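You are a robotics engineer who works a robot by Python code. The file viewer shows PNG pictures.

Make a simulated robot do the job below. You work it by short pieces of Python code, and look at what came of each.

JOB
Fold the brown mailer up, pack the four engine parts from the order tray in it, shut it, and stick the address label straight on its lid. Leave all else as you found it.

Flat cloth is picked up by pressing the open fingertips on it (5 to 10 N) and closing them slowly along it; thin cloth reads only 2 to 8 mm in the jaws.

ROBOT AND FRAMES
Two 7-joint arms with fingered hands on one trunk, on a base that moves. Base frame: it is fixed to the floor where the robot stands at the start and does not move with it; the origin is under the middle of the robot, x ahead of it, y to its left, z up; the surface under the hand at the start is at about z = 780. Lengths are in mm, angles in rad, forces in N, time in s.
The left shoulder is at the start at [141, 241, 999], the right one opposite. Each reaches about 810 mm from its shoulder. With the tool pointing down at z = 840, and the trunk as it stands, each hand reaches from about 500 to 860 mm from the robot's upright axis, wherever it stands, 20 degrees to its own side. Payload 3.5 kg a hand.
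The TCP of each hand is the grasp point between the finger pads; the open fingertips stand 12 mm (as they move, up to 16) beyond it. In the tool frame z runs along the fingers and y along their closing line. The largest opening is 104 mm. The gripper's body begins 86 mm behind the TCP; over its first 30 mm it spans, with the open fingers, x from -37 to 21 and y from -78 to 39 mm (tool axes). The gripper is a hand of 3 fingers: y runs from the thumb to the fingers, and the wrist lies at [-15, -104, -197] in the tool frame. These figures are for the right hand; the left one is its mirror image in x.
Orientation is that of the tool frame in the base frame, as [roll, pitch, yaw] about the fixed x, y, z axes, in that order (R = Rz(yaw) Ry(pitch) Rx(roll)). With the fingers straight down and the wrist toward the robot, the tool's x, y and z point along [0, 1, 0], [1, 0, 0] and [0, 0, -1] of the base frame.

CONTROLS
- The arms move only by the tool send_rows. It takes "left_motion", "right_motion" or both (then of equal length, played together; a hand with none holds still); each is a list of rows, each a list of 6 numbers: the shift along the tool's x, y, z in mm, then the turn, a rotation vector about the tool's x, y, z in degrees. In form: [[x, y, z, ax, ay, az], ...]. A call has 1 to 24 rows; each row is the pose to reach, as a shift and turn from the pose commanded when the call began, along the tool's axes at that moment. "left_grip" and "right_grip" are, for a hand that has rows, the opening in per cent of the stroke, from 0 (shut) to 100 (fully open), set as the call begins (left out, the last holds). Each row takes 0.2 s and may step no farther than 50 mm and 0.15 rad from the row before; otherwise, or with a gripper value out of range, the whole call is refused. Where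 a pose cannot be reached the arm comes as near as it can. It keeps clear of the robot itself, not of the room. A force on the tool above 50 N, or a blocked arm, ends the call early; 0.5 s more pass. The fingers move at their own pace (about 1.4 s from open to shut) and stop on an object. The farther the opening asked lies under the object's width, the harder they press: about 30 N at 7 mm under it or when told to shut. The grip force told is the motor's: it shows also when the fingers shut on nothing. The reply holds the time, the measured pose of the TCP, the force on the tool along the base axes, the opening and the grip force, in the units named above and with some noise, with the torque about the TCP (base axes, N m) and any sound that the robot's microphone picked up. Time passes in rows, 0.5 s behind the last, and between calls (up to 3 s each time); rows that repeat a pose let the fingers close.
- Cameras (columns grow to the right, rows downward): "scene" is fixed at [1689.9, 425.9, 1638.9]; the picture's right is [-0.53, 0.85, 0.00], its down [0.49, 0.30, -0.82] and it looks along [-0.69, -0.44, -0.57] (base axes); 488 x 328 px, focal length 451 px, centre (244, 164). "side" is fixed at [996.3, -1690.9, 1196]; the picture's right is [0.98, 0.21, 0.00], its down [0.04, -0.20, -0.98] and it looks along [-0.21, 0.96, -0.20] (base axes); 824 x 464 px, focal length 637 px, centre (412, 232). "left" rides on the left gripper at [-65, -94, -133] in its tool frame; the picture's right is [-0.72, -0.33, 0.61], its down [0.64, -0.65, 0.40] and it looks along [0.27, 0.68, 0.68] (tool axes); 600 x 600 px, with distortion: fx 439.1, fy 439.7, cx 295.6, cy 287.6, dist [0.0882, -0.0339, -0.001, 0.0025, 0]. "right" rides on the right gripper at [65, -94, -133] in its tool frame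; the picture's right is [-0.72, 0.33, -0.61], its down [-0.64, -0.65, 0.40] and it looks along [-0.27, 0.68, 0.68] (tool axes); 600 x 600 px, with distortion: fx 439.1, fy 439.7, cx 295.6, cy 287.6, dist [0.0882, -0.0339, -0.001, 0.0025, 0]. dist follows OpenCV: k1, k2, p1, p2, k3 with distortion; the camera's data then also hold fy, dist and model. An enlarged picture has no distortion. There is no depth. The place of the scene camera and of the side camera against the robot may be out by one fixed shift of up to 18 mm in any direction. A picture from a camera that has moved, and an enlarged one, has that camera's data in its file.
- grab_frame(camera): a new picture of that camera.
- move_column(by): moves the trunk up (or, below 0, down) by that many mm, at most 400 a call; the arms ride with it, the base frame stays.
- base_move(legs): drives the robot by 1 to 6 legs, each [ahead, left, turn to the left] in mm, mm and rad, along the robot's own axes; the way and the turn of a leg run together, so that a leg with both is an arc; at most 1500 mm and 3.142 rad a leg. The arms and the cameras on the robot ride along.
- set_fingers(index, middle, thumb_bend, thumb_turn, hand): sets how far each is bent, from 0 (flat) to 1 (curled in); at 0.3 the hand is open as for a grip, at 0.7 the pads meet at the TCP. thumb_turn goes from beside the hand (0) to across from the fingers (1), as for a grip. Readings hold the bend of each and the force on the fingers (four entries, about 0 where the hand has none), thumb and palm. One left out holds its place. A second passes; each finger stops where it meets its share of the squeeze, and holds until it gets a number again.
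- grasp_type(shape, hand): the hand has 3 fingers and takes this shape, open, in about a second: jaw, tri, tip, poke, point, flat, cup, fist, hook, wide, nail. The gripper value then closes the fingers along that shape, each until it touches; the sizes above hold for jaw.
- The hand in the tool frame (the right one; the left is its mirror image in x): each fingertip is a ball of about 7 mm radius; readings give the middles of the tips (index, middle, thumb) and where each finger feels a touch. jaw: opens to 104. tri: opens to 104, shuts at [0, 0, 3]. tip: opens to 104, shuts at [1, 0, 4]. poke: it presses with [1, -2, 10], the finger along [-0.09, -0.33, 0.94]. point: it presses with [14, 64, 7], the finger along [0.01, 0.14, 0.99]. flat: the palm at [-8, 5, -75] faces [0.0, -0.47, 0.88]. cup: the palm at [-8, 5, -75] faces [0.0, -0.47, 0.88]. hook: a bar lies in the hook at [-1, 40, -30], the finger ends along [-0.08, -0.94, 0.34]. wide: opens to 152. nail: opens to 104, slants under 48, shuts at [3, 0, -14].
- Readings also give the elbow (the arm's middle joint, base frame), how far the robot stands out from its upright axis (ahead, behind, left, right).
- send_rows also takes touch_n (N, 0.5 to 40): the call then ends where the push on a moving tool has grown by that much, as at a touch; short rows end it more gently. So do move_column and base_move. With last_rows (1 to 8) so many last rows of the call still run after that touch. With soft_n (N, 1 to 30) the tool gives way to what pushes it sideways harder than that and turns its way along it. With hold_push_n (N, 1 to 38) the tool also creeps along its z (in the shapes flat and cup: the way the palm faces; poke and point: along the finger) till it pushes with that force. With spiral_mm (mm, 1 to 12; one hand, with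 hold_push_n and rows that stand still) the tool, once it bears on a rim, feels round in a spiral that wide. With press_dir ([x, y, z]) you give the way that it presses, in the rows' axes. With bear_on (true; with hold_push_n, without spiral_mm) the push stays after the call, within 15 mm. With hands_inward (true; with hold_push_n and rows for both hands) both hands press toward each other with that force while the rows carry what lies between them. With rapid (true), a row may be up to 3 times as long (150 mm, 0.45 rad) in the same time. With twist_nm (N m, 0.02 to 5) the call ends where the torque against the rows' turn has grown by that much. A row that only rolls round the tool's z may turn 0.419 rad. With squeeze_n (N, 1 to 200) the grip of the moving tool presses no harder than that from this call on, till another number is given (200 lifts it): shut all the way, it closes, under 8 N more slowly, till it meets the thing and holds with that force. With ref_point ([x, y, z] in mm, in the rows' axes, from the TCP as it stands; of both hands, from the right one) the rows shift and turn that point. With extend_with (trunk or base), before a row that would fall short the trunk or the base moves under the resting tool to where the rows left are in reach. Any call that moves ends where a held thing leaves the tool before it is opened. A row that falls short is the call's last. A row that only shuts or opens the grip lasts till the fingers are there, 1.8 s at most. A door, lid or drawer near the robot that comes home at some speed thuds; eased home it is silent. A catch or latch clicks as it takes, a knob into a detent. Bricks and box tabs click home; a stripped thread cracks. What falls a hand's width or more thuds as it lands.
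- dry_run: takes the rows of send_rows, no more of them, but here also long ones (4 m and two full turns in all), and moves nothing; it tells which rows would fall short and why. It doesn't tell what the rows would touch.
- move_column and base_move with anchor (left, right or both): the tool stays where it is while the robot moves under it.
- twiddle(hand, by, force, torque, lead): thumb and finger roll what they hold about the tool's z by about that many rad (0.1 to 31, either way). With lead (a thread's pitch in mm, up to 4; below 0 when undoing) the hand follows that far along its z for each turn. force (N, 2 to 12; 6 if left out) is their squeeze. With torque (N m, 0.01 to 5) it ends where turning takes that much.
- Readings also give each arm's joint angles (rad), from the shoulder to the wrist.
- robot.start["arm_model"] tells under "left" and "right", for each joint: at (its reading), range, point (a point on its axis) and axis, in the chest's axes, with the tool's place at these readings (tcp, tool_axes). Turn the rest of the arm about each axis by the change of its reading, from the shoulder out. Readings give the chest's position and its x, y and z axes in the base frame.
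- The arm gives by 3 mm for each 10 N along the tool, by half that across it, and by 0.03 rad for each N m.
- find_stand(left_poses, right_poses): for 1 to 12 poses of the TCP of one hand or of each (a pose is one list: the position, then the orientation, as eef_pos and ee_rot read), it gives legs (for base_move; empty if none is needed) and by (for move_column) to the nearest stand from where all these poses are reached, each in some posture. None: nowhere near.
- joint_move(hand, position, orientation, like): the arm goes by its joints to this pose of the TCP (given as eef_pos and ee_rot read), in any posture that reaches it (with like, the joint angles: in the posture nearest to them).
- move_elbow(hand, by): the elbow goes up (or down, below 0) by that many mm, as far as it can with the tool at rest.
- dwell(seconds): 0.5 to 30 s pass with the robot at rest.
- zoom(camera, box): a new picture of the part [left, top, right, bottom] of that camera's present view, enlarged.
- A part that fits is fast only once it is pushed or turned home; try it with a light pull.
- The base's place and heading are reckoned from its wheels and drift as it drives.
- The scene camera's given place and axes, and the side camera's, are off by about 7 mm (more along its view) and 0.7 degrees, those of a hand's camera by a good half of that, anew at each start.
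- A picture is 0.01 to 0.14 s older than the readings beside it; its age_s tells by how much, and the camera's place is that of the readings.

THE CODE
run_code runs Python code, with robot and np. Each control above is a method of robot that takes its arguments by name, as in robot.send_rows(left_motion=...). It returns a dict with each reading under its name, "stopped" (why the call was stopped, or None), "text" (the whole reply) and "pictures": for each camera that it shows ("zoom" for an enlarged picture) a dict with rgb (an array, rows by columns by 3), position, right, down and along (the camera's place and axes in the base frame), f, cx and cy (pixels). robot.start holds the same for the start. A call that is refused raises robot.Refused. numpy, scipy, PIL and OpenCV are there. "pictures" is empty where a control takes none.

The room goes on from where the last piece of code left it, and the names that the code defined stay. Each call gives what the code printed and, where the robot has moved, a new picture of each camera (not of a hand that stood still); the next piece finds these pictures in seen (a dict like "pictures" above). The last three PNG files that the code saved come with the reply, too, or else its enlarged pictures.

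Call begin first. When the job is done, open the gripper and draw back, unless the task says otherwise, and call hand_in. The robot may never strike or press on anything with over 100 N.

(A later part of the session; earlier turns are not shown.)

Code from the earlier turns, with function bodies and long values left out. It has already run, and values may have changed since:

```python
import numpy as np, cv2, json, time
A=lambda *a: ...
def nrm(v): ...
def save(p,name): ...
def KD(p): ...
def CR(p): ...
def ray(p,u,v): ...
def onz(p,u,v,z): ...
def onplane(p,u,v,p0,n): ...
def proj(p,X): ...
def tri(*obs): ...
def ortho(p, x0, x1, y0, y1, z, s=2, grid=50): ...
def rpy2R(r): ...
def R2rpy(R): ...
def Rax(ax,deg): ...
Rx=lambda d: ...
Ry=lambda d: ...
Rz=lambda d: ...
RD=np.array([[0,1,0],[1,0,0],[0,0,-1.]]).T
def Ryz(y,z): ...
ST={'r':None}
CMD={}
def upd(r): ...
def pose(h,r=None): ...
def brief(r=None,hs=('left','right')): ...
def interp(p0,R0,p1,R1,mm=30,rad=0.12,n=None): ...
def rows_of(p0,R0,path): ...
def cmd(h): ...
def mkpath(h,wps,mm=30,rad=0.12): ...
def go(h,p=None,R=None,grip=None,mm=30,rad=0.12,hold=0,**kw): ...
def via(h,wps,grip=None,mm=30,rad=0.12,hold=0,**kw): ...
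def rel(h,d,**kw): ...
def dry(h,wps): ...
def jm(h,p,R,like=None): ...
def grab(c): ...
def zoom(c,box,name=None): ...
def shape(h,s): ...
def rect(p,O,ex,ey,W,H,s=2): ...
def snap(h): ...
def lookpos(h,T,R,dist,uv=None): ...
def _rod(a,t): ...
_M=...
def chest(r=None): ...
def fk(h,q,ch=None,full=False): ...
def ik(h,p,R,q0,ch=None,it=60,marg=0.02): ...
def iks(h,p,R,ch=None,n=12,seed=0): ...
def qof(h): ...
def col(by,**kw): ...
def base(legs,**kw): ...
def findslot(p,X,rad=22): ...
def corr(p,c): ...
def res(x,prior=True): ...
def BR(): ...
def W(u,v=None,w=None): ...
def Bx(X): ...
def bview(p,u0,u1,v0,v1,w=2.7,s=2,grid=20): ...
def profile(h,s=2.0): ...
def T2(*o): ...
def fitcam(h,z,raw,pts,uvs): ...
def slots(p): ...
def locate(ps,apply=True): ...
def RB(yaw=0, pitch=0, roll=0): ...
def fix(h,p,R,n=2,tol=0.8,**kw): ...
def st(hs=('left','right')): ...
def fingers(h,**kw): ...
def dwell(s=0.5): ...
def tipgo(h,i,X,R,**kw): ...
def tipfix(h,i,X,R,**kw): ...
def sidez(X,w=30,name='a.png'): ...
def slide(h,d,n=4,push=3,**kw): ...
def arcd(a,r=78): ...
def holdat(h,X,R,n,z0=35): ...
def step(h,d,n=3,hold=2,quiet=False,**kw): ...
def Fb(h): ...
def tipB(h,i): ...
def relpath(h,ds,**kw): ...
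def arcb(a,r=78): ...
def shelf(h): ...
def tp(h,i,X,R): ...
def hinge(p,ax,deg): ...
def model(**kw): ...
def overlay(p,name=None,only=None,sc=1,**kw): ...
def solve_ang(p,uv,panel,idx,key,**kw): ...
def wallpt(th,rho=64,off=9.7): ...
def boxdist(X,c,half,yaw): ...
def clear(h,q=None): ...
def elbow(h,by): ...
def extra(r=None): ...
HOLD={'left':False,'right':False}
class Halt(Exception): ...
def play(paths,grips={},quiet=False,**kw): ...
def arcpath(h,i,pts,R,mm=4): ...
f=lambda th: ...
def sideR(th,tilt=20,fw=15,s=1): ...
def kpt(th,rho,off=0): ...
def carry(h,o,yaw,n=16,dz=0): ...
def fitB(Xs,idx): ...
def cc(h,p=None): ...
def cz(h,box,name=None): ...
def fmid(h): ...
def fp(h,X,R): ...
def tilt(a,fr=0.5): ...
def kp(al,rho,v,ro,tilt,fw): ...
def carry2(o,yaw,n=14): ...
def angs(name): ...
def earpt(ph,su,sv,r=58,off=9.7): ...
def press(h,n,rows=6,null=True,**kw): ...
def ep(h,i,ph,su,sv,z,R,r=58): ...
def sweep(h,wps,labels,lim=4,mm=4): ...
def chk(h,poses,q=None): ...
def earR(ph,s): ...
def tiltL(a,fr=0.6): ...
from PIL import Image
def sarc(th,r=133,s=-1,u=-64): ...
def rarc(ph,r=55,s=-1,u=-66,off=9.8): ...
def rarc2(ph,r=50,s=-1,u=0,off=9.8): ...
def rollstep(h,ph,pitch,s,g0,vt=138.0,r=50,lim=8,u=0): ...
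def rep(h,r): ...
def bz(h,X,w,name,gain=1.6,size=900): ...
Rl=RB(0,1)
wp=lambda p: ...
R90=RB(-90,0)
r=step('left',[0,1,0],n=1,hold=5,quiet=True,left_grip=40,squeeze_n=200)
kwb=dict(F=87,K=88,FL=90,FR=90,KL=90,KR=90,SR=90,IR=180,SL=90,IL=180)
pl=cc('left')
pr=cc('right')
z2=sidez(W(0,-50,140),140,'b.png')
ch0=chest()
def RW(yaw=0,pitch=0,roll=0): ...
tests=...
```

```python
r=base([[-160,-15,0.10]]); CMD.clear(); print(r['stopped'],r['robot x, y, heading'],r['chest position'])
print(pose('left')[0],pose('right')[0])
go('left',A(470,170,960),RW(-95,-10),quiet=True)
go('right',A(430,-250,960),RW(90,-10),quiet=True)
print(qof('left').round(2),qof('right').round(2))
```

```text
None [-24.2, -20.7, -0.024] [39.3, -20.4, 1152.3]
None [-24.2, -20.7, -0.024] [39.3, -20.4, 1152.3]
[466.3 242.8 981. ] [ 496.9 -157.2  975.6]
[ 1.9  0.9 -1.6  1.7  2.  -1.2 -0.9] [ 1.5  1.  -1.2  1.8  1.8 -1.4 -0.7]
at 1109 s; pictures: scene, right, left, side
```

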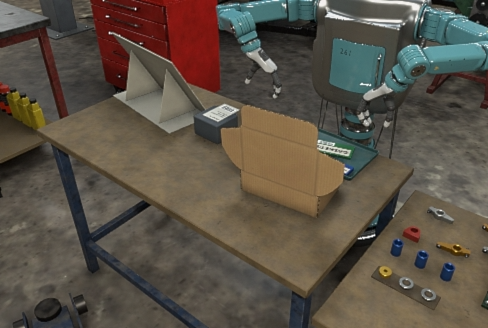

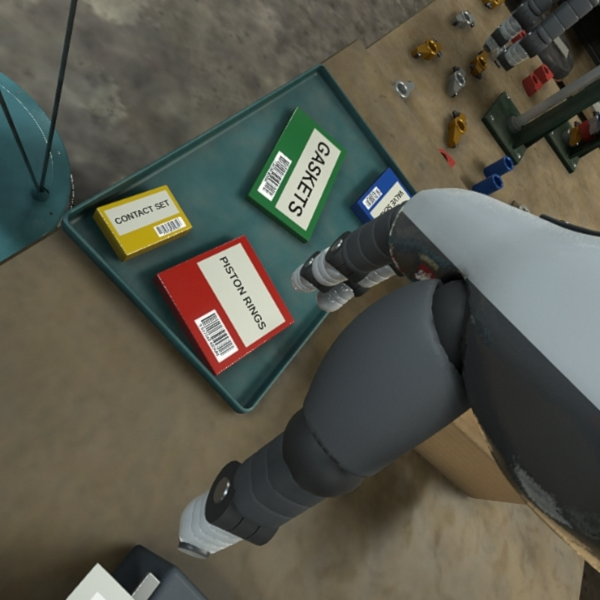

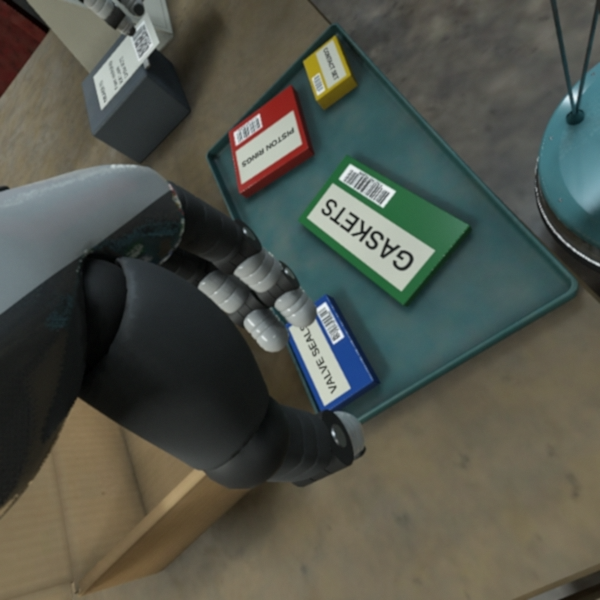

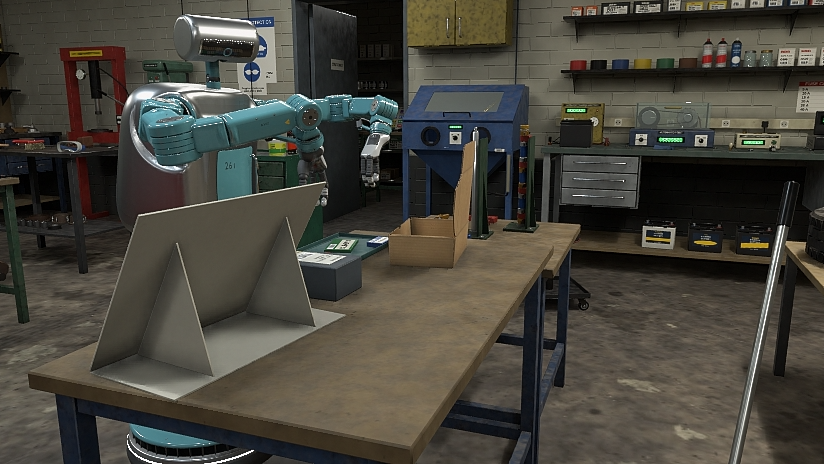

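```python
pl=cc('left');pr=cc('right')
from PIL import ImageDraw
def crop(p,box,sc,name,step=20):
    im=Image.fromarray(p['rgb']).crop(box).resize(((box[2]-box[0])*sc,(box[3]-box[1])*sc),Image.BICUBIC); d=ImageDraw.Draw(im)
    for x in range(-(-box[0]//step)*step,box[2],step): d.line([((x-box[0]+.5)*sc,0),((x-box[0]+.5)*sc,8)],fill='yellow'); d.text(((x-box[0])*sc,8),str(x),fill='yellow')
    for y in range(-(-box[1]//step)*step,box[3],step): d.line([(0,(y-box[1]+.5)*sc),(8,(y-box[1]+.5)*sc)],fill='yellow'); d.text((9,(y-box[1])*sc),str(y),fill='yellow')
    im.save(name)
crop(pr,(80,90,420,420),3,'a.png'); crop(pl,(190,15,500,425),3,'b.png')
```

```text
at 1111 s; pictures: a.png, b.png
```

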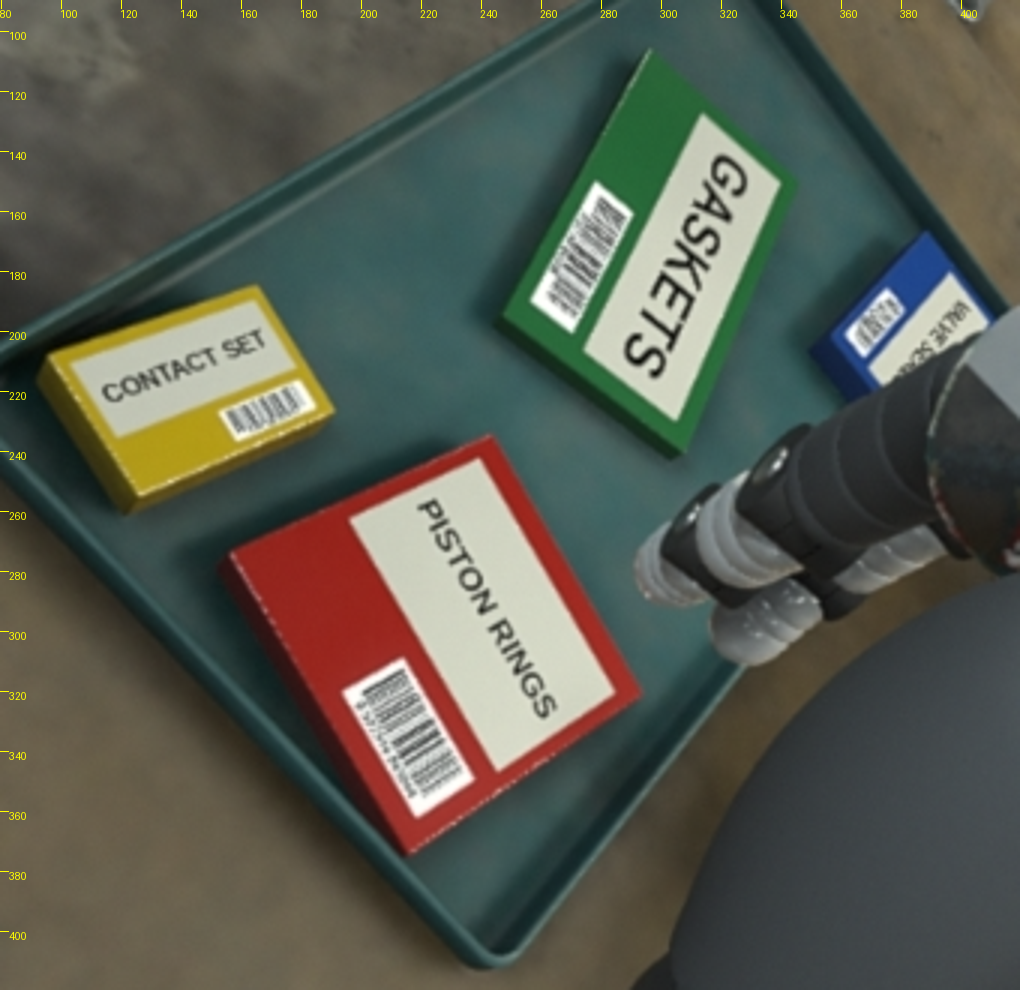

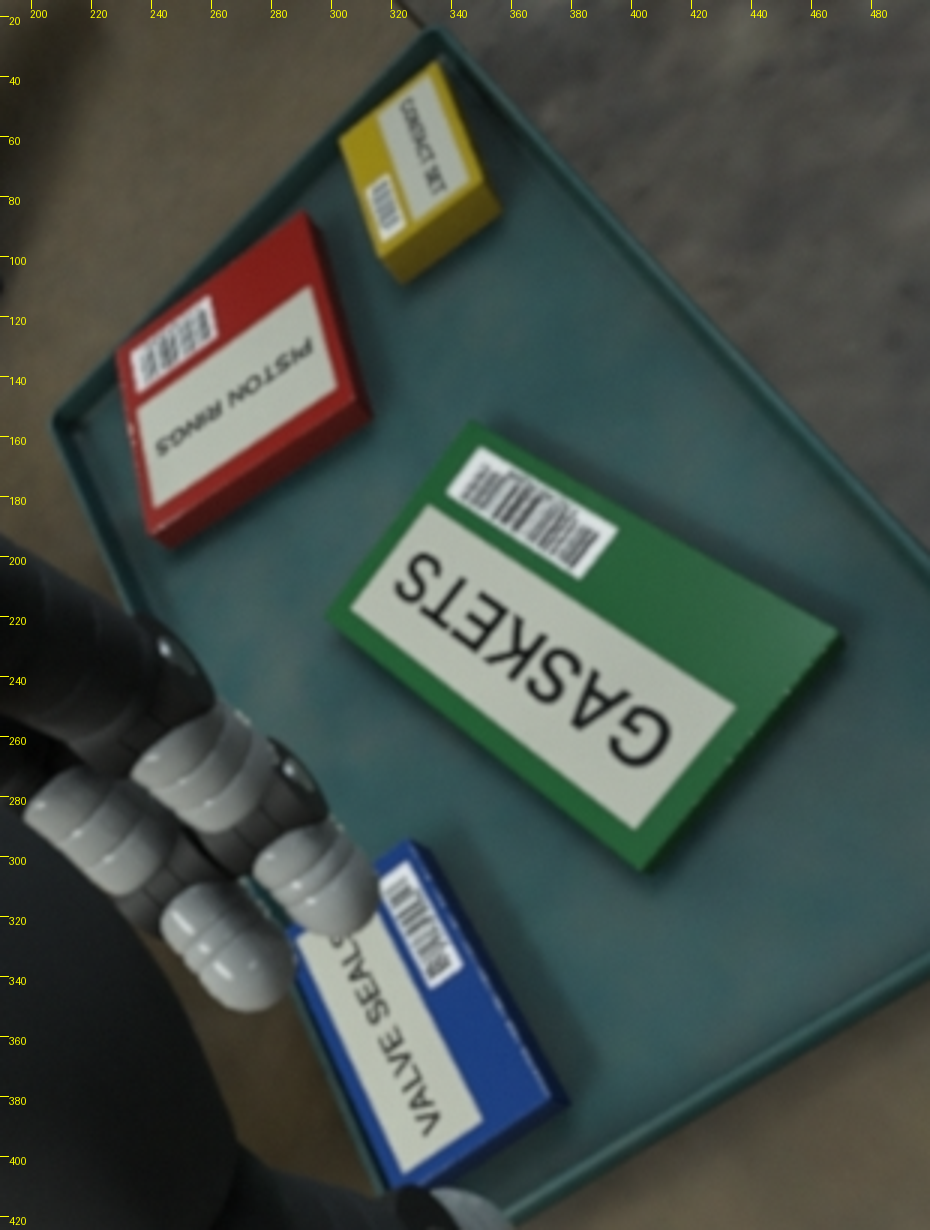

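```python
ca=lambda x,y:(80+x/3-.5,90+y/3-.5); cb=lambda x,y:(190+x/3-.5,15+y/3-.5)
obs={'yellow':[((47,355),(436,62)),((257,285),(484,177)),((335,410),(381,255)),((137,497),(339,139))],
'red':[((231,553),(305,211)),((492,434),(355,394)),((642,692),(148,527)),((410,853),(115,352))],
'green':[((651,48),(838,632)),((799,181),(641,866)),((685,432),(325,613)),((503,313),(471,422))],
'blue':[((927,231),(553,1099)),((825,334),(407,841))]}
print(tri((pr,*ca(47,355)),(pl,*cb(436,62))))
PC={}
for k,v in obs.items():
    Xs=[tri((pr,*ca(*a)),(pl,*cb(*b))) for a,b in v]
    print(k,Xs); PC[k]=Xs
```

```text
(array([ 311.2, -164. ,  801.7]), [0.9, 0.9])
yellow [(array([ 311.2, -164. ,  801.7]), [0.9, 0.9]), (array([ 332. , -108.4,  802.2]), [0.2, 0.2]), (array([ 368.5, -122.1,  802.1]), [0.5, 0.5]), (array([ 348. , -178.4,  801.8]), [0.9, 0.9])]
red [(array([ 372.8, -172.6,  798.2]), [0.5, 0.5]), (array([406. , -90.9, 799.7]), [0.1, 0.1]), (array([ 487.6, -125. ,  800.4]), [0.1, 0.1]), (array([ 455.5, -206.5,  798.8]), [0.9, 0.9])]
green [(array([368.8,  87.6, 795.7]), [0.4, 0.4]), (array([441.4,  97.5, 796. ]), [0.2, 0.2]), (array([457.9, -36.5, 798.6]), [2.0, 2.0]), (array([387.5, -49.6, 794.4]), [0.8, 0.8])]
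blue [(array([495.4, 128.5, 800.5]), [0.1, 0.1]), (array([482.5,  45.1, 799. ]), [1.7, 1.7])]
at 1111 s; pictures: none, as the robot has not moved
```

```python
P={}
def fitpart(k,C):
    C=np.array(C); c=C.mean(0); e1=((C[1]-C[0])+(C[2]-C[3]))/2; e2=((C[3]-C[0])+(C[2]-C[1]))/2
    P[k]=dict(c=c,e1=e1,e2=e2,C=C)
    print(k,c.round(1),'len',np.linalg.norm(e1).round(1),'hd',np.degrees(np.arctan2(e1[1],e1[0])).round(1),'len',np.linalg.norm(e2).round(1),'hd',np.degrees(np.arctan2(e2[1],e2[0])).round(1))
fitpart('yellow',[x[0] for x in PC['yellow']]); fitpart('red',[x[0] for x in PC['red']])
fitpart('green',[onz(pl,*cb(*o[1]),795.3) for o in obs['green']])
fitpart('blue',[onz(pl,*cb(*o),800) for o in [(553,1099),(392,1195),(285,925),(407,841)]])
# bottoms
print('floor',tri((pr,*ca(683,457)),(pl,*cb(330,620))), onz(pl,*cb(404,284),783),onz(pl,*cb(501,208),783),onz(pl,*cb(169,549),783),onz(pl,*cb(374,416),783))
print('rim', tri((pr,*ca(492,965)),(pl,*cb(52,417))), tri((pr,62,220),(pl,*cb(436,28))), tri((pr,323,65),(pl,578,289)))
print(onz(pl,*cb(510,1225),800), onz(pl,*cb(380,1195),800), onz(pl,*cb(135,610),800), onz(pl,*cb(930,965),800))
img=ortho(pl,280,600,-260,200,800,2,50); 
print(type(img))
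```

```text
yellow [ 339.9 -143.2  801.9] len 59.6 hd 69.7 len 39.3 hd -20.9
red [ 430.5 -148.7  799.3] len 87.9 hd 68.2 len 88.9 hd -22.5
green [414.9  23.9 795.3] len 72.8 hd 7.3 len 138.1 hd -82.1
blue [513.4  82.  800. ] len 48.2 hd -11.6 len 84.0 hd -99.7
floor (array([461.5, -39.5, 792. ]), [0.3, 0.3]) [ 368.7 -126.3  783. ] [ 331.9 -114.4  783. ] [ 490.8 -129.2  783. ] [406.6 -95.  783. ]
rim (array([ 491.5, -215.7,  796. ]), [0.9, 0.9]) (array([ 301.1, -184.1,  795.2]), [0.1, 0.1]) (array([360.7, 168.7, 798.4]), [0.7, 0.7])
[523.2 144.1 800. ] [548.2 116.2 800. ] [ 509.7 -102.3  800. ] [411.  161.3 800. ]
<class 'numpy.ndarray'>
at 1111 s; pictures: none, as the robot has not moved
```

```python
Image.fromarray(ortho(pr,280,530,-240,-60,797,5,20)).save('a.png')
Image.fromarray(ortho(pl,340,590,-60,190,798,4,20)).save('b.png')
```

```text
at 1111 s; pictures: a.png, b.png
```

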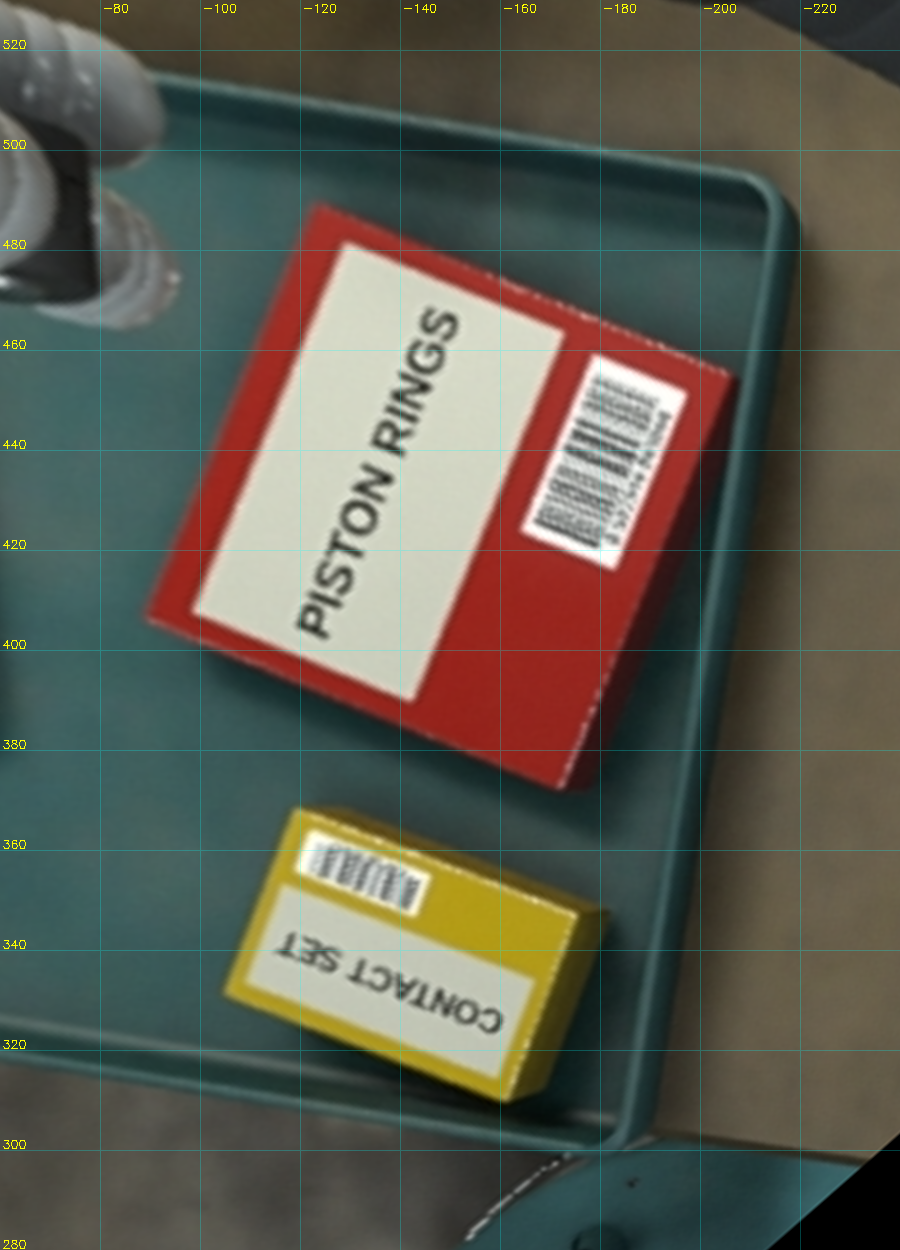

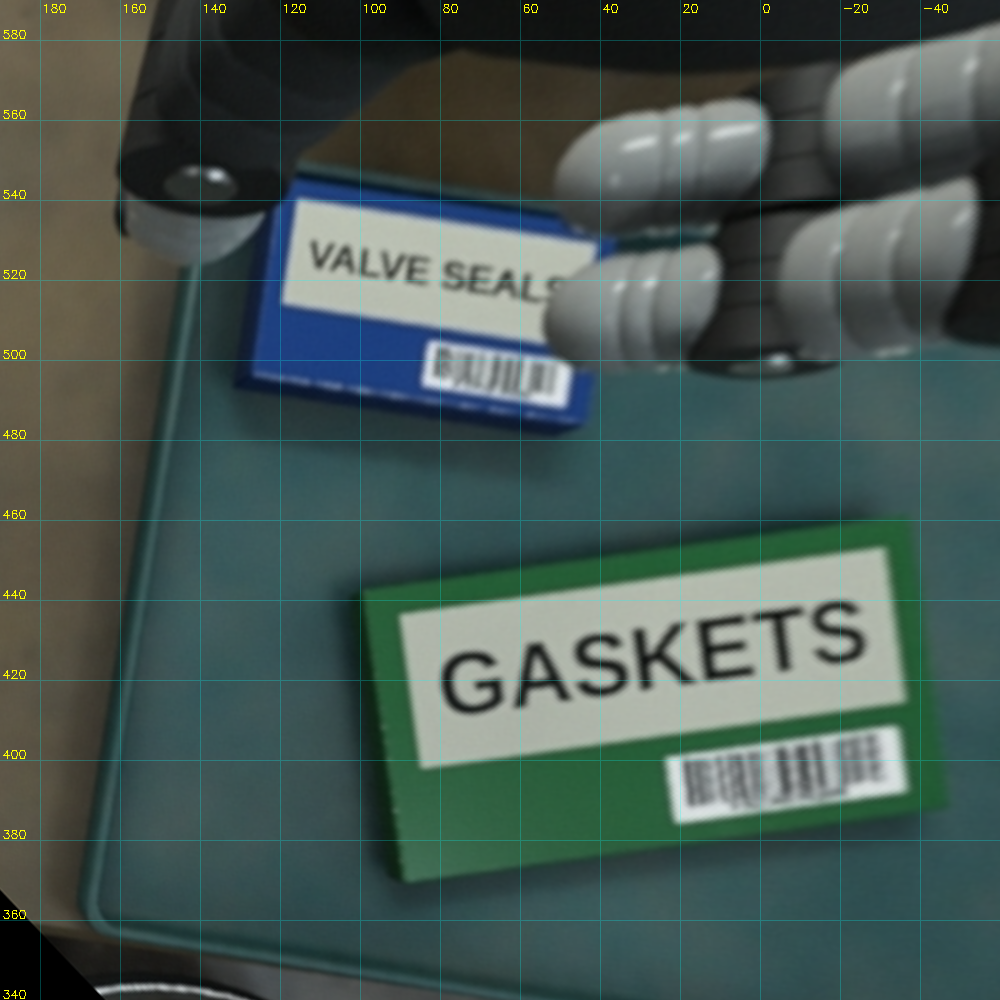

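```python
Rg=RW(7.6,0.5)
cg=P['green']['c']
go('right',W(-60,-200,200),RB(60,5),quiet=True)
via('left',[(A(450,100,930),RW(-45,0)),(A(cg[0],cg[1],870),Rg)],grip=92,quiet=True)
fix('left',A(cg[0],cg[1],835),Rg)
print(qof('left').round(2), ST['r']['left_fingertips'])
pl=cc('left');pr=cc('right')
kwb=dict(F=86,K=86.5,FL=90,FR=90,KL=90,KR=90,SR=90,IR=180,SL=90,IL=180)
overlay(pr,'b.png',sc=2,**kwb)
def drawpts(p,polys,name,sc=2):
    im=Image.fromarray(p['rgb']).resize((p['rgb'].shape[1]*sc,p['rgb'].shape[0]*sc),Image.BICUBIC); d=ImageDraw.Draw(im)
    for C in polys:
        C=np.array(C); X=np.concatenate([np.linspace(C[i],C[(i+1)%len(C)],8) for i in range(len(C))]); uv=(proj(p,X)+.5)*sc
        d.line([tuple(x) for x in uv],fill=(255,0,255))
    im.save(name)
drawpts(pl,[P['green']['C'],P['blue']['C']],'a.png')
```

```text
[ 1.6  0.4 -1.8  2.1  0.7 -1.7  2. ] [[-6.3, 53.6, 4.4], [10.8, 54.3, 3.9], [0.1, -55.5, 2.9]]
at 1121 s; pictures: scene, right, left, side, b.png, a.png
```

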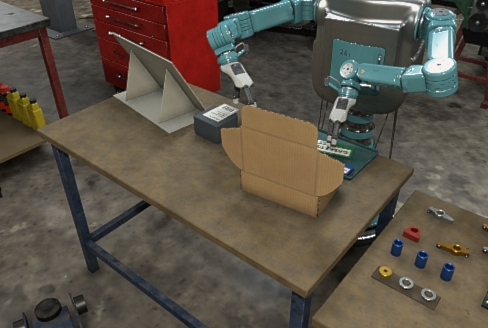

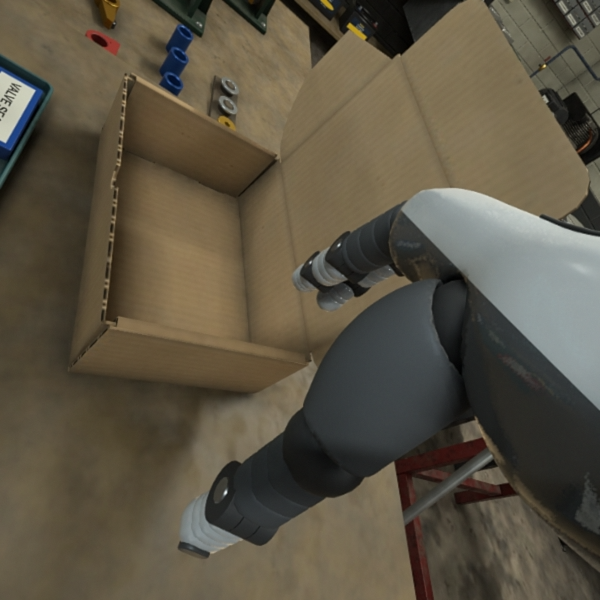

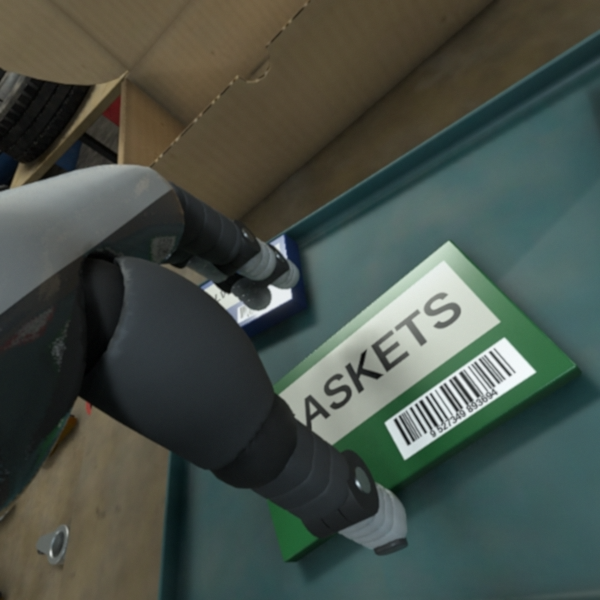

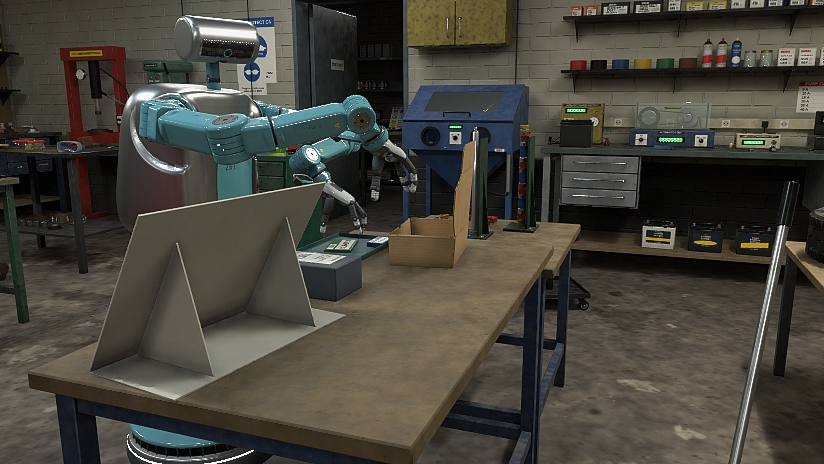

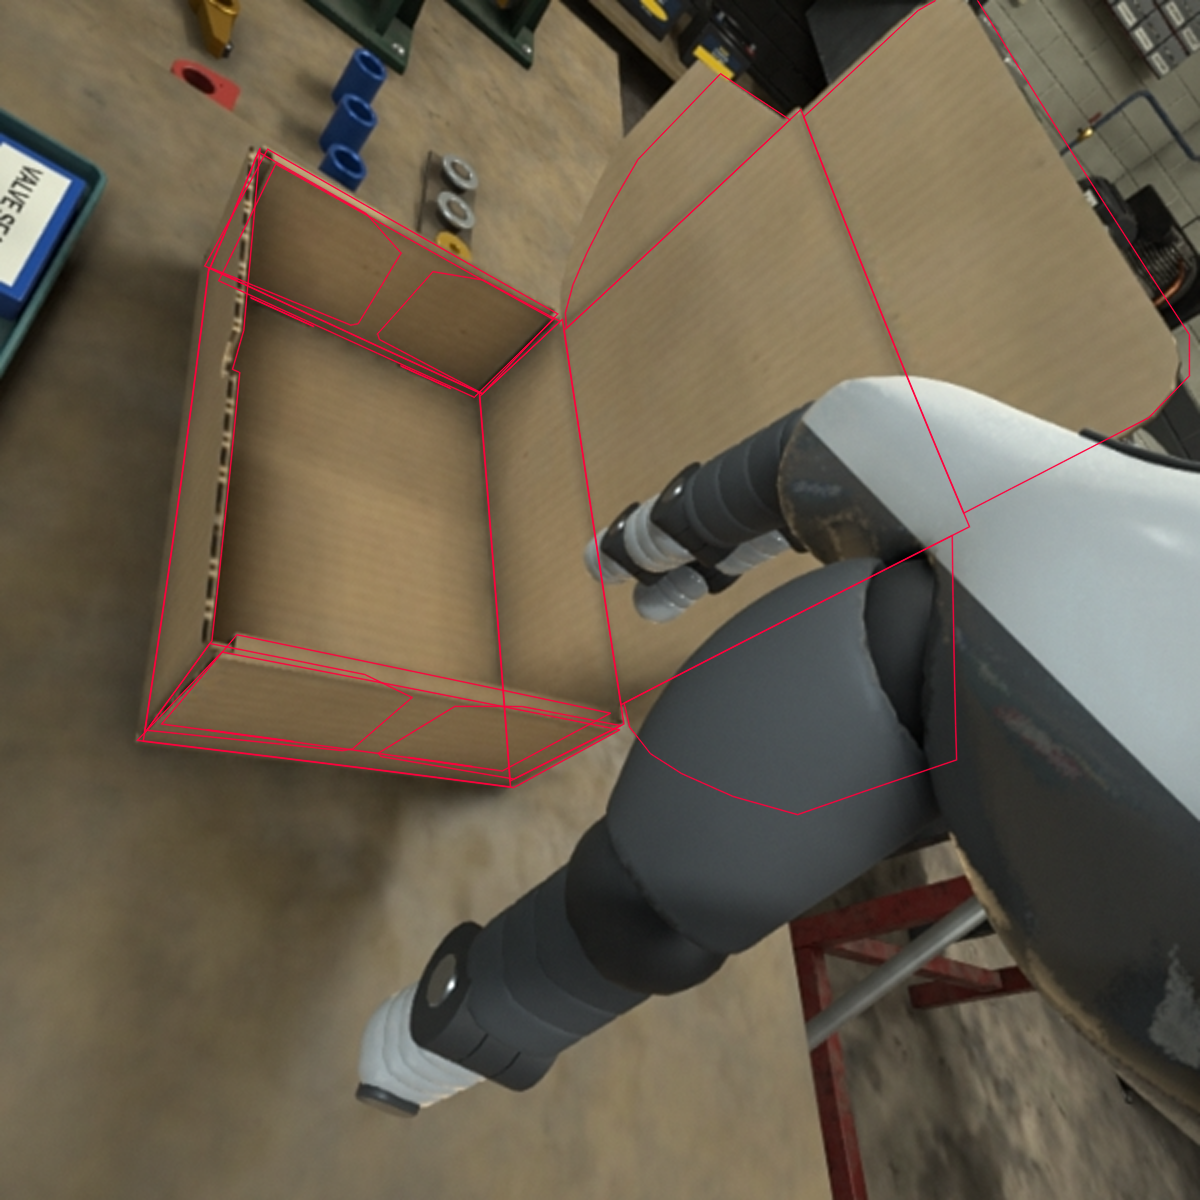

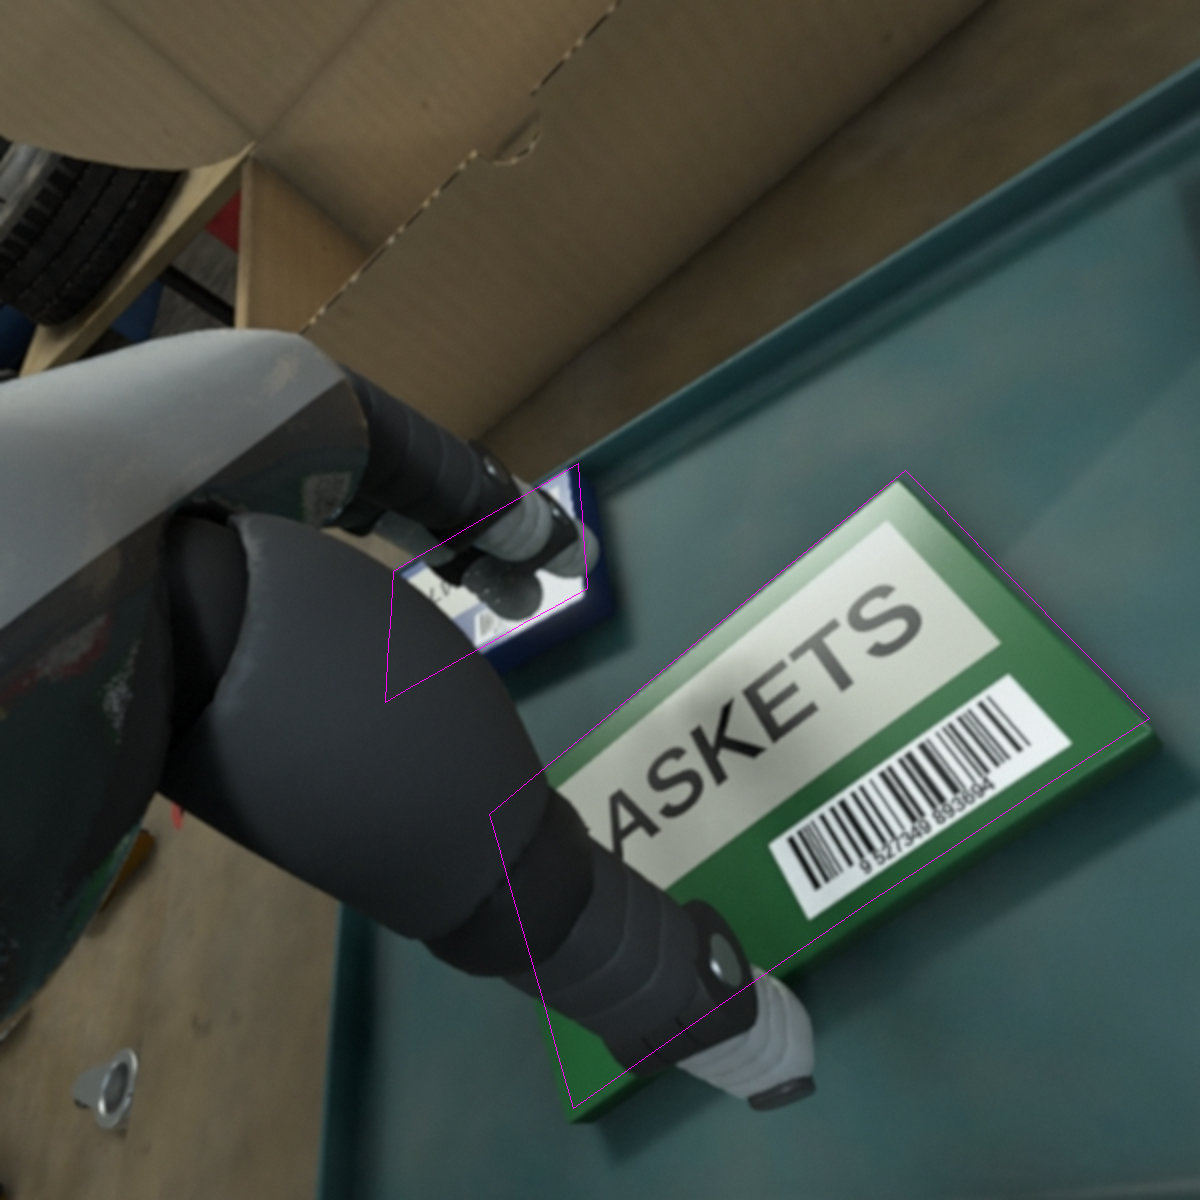

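```python
def pick(h,c,R,g,ztouch=790,sq=9,lift=25,z0=812):
    go(h,A(c[0],c[1],z0+6),R,grip=g,mm=8,hold=2,quiet=True); fix(h,A(c[0],c[1],z0),R,n=2)
    go(h,A(c[0],c[1],ztouch),R,touch_n=1.5,mm=2.5,quiet=True); print('down',pose(h)[0].round(1),ST['r'][h+'_force'],ST['r'][h+'_finger forces'])
    return pose(h)[0]
p=pick('left',cg,Rg,85)
r=step('left',[0,0,0.6],n=1,hold=1,quiet=True)
r=upd(robot.send_rows(left_motion=[[0]*6]*6,left_grip=0,squeeze_n=9)); rep('left',r); print(pose('left')[0])
HOLD['left']=True
r=step('left',[0,0,25],n=5,hold=3,quiet=True); rep('left',r)
z2=sidez(A(415,24,810),45,'b.png')
```

```text
touch at row 9
down [416.4  21.5 795.9] [0.3, -0.5, 0.4] [0.0, 0.2, 0.1, 0.1, 0.2, 0.0]
None 68.9 9.2 [5.7, 3.0, 0.0, 0.1, 8.0, 0.1] [[-5.3, 35.1, 4.0], [10.3, 36.6, 5.5], [-0.2, -39.5, 3.4]] [0.6 0.2 0.1] [-227.4   22.4   13.1] [-311.9   15.5   13. ] []
[416.4  21.5 796.3]
None 70.9 9.2 [5.8, 2.3, 0.0, 0.1, 8.1, 0.0] [[-6.2, 35.0, 4.2], [11.1, 35.5, 4.4], [-0.5, -39.6, 2.1]] [-0.1  1.1  0.1] [-229.4   24.7   36.9] [-314.1   16.6   36.7] []
at 1132 s; pictures: scene, left, side, b.png
```

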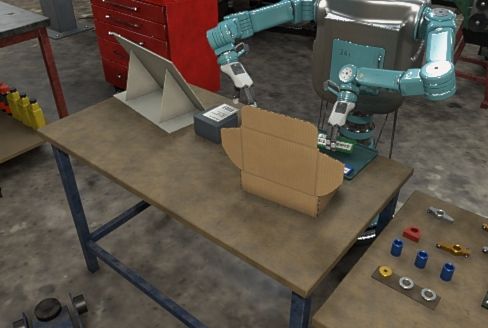

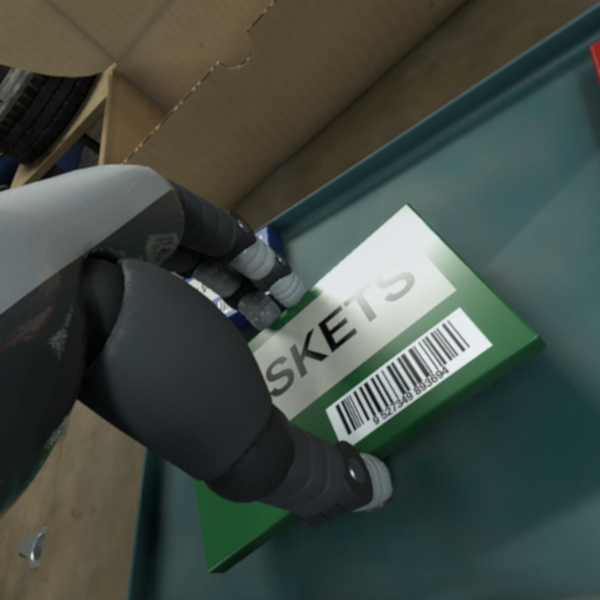

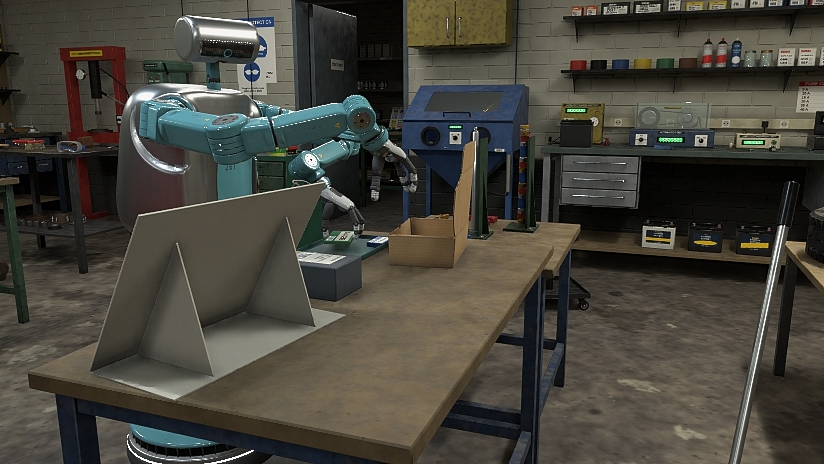

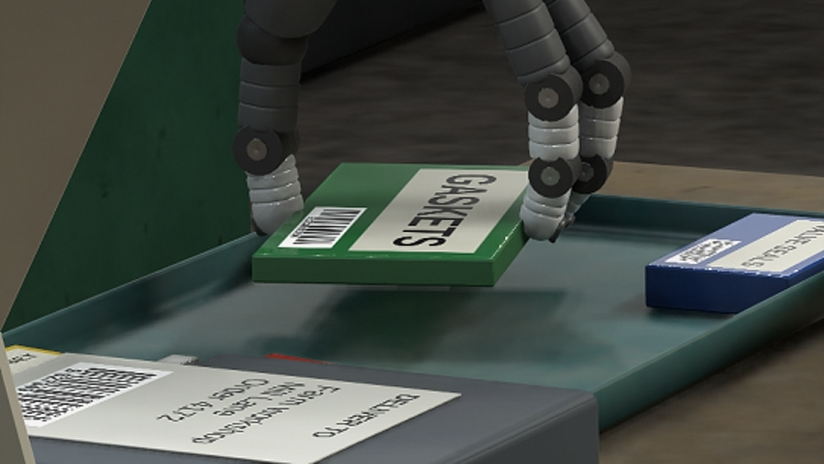

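```python
def place(h,u,v,R,zsurf,g_open,dz=13):
    go(h,W(u,v,zsurf+dz+22),R,mm=12,quiet=True); fix(h,W(u,v,zsurf+dz+10),R,n=1)
    go(h,W(u,v,zsurf+dz-8),R,touch_n=1.5,mm=2.5,quiet=True); print('down',Bx(pose(h)[0]),Fb(h),ST['r'][h+'_finger forces'])
    HOLD[h]=False
    r=upd(robot.send_rows(**{h+'_motion':[[0]*6]*4,h+'_grip':g_open},squeeze_n=200)); extra(r); CMD.pop(h,None); rep(h,r)
    p=pose(h)[0]; go(h,p+A(0,0,30),R,mm=8,quiet=True); go(h,W(u-5,v,125),R,mm=20,quiet=True)
go('right',A(520,-260,980),RW(45,5),quiet=True)
Rp=RB(0,0.5)
via('left',[(A(420,24,905),Rg),(W(5,0,125),Rp)],mm=20,quiet=True)
st(('left',)); print(ST['r']['left_width'],qof('left').round(2))
place('left',11,0,Rp,3,83)
```

```text
L tcp [  6.7  -3.3 127.7] F [-0.1 -0.1  0.1] tips [[46.7, -8.1, 124.3], [46.7, 8.0, 124.1], [-37.9, -3.2, 124.1]] ff [5.8, 2.7, 0.0, 0.0, 8.3, 0.0] bend [0.45, 0.44, 0.41, 0.99]
72.1 [ 1.7 -0.  -1.6  0.7  1.  -1.   0.9]
  | left hand out of reach, approached as far as the arm can: row 6 (row 6: the arm is stretched; short by 3.0 mm and 0.0 rad)
down [ 7.5  1.2 16.5] [0.2 0.1 0.3] [5.7, 2.6, 0.1, 0.0, 8.4, 0.1]
None 87.3 0.1 [0.1, 0.0, 0.0, 0.0, 0.0, 0.1] None [-1.1 -1.   0.1] [57.5 -3.4 12.8] [-43.9   2.6  12.4] []
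at 1149 s; pictures: scene, right, left, side
```

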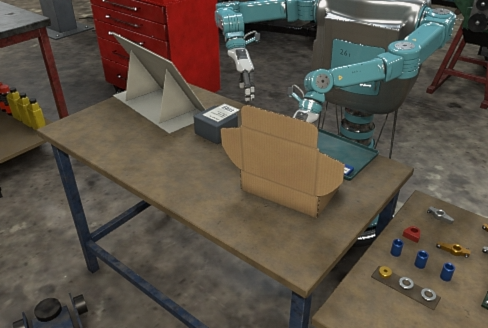

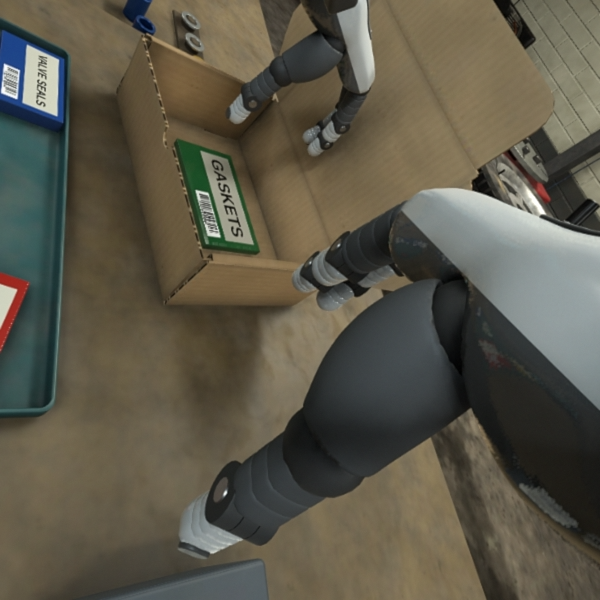

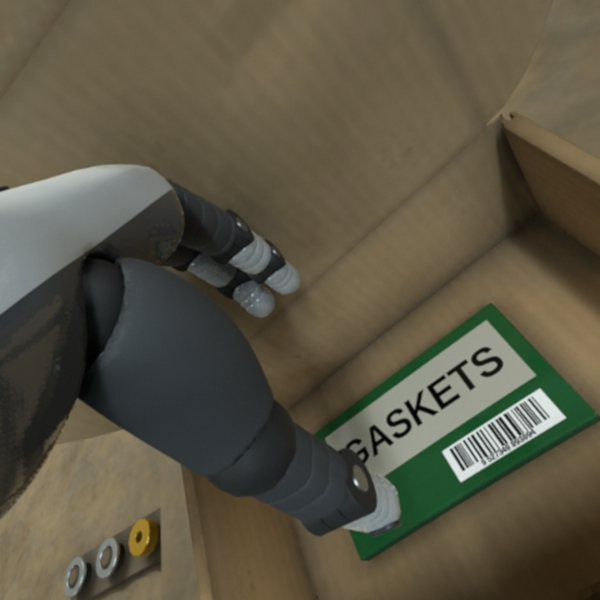

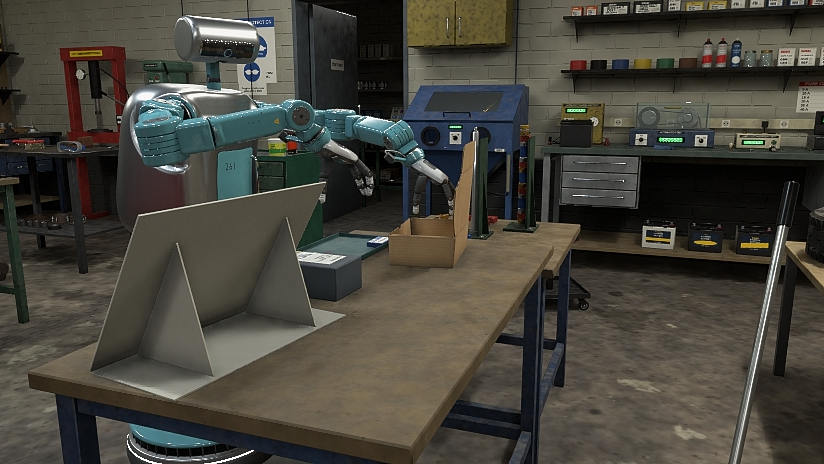

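```python
Rb=RW(-100,0.5)
via('left',[(W(-60,40,150),RB(-30,0)),(A(512,75,880),Rb)],grip=100,quiet=True)
fix('left',A(511,73,835),Rb)
print(qof('left').round(2), ST['r']['left_fingertips'])
pl=cc('left'); pr=cc('right')
drawpts(pl,[P['blue']['C']],'a.png')
Image.fromarray(ortho(pl,450,580,10,170,799,6,10)).save('b.png')
```

```text
[ 1.4  0.6 -1.4  1.3  1.9 -1.1 -1.1] [[-6.1, 57.0, 3.4], [11.7, 59.3, 4.1], [0.1, -58.9, 0.8]]
at 1157 s; pictures: scene, left, side, a.png, b.png
```

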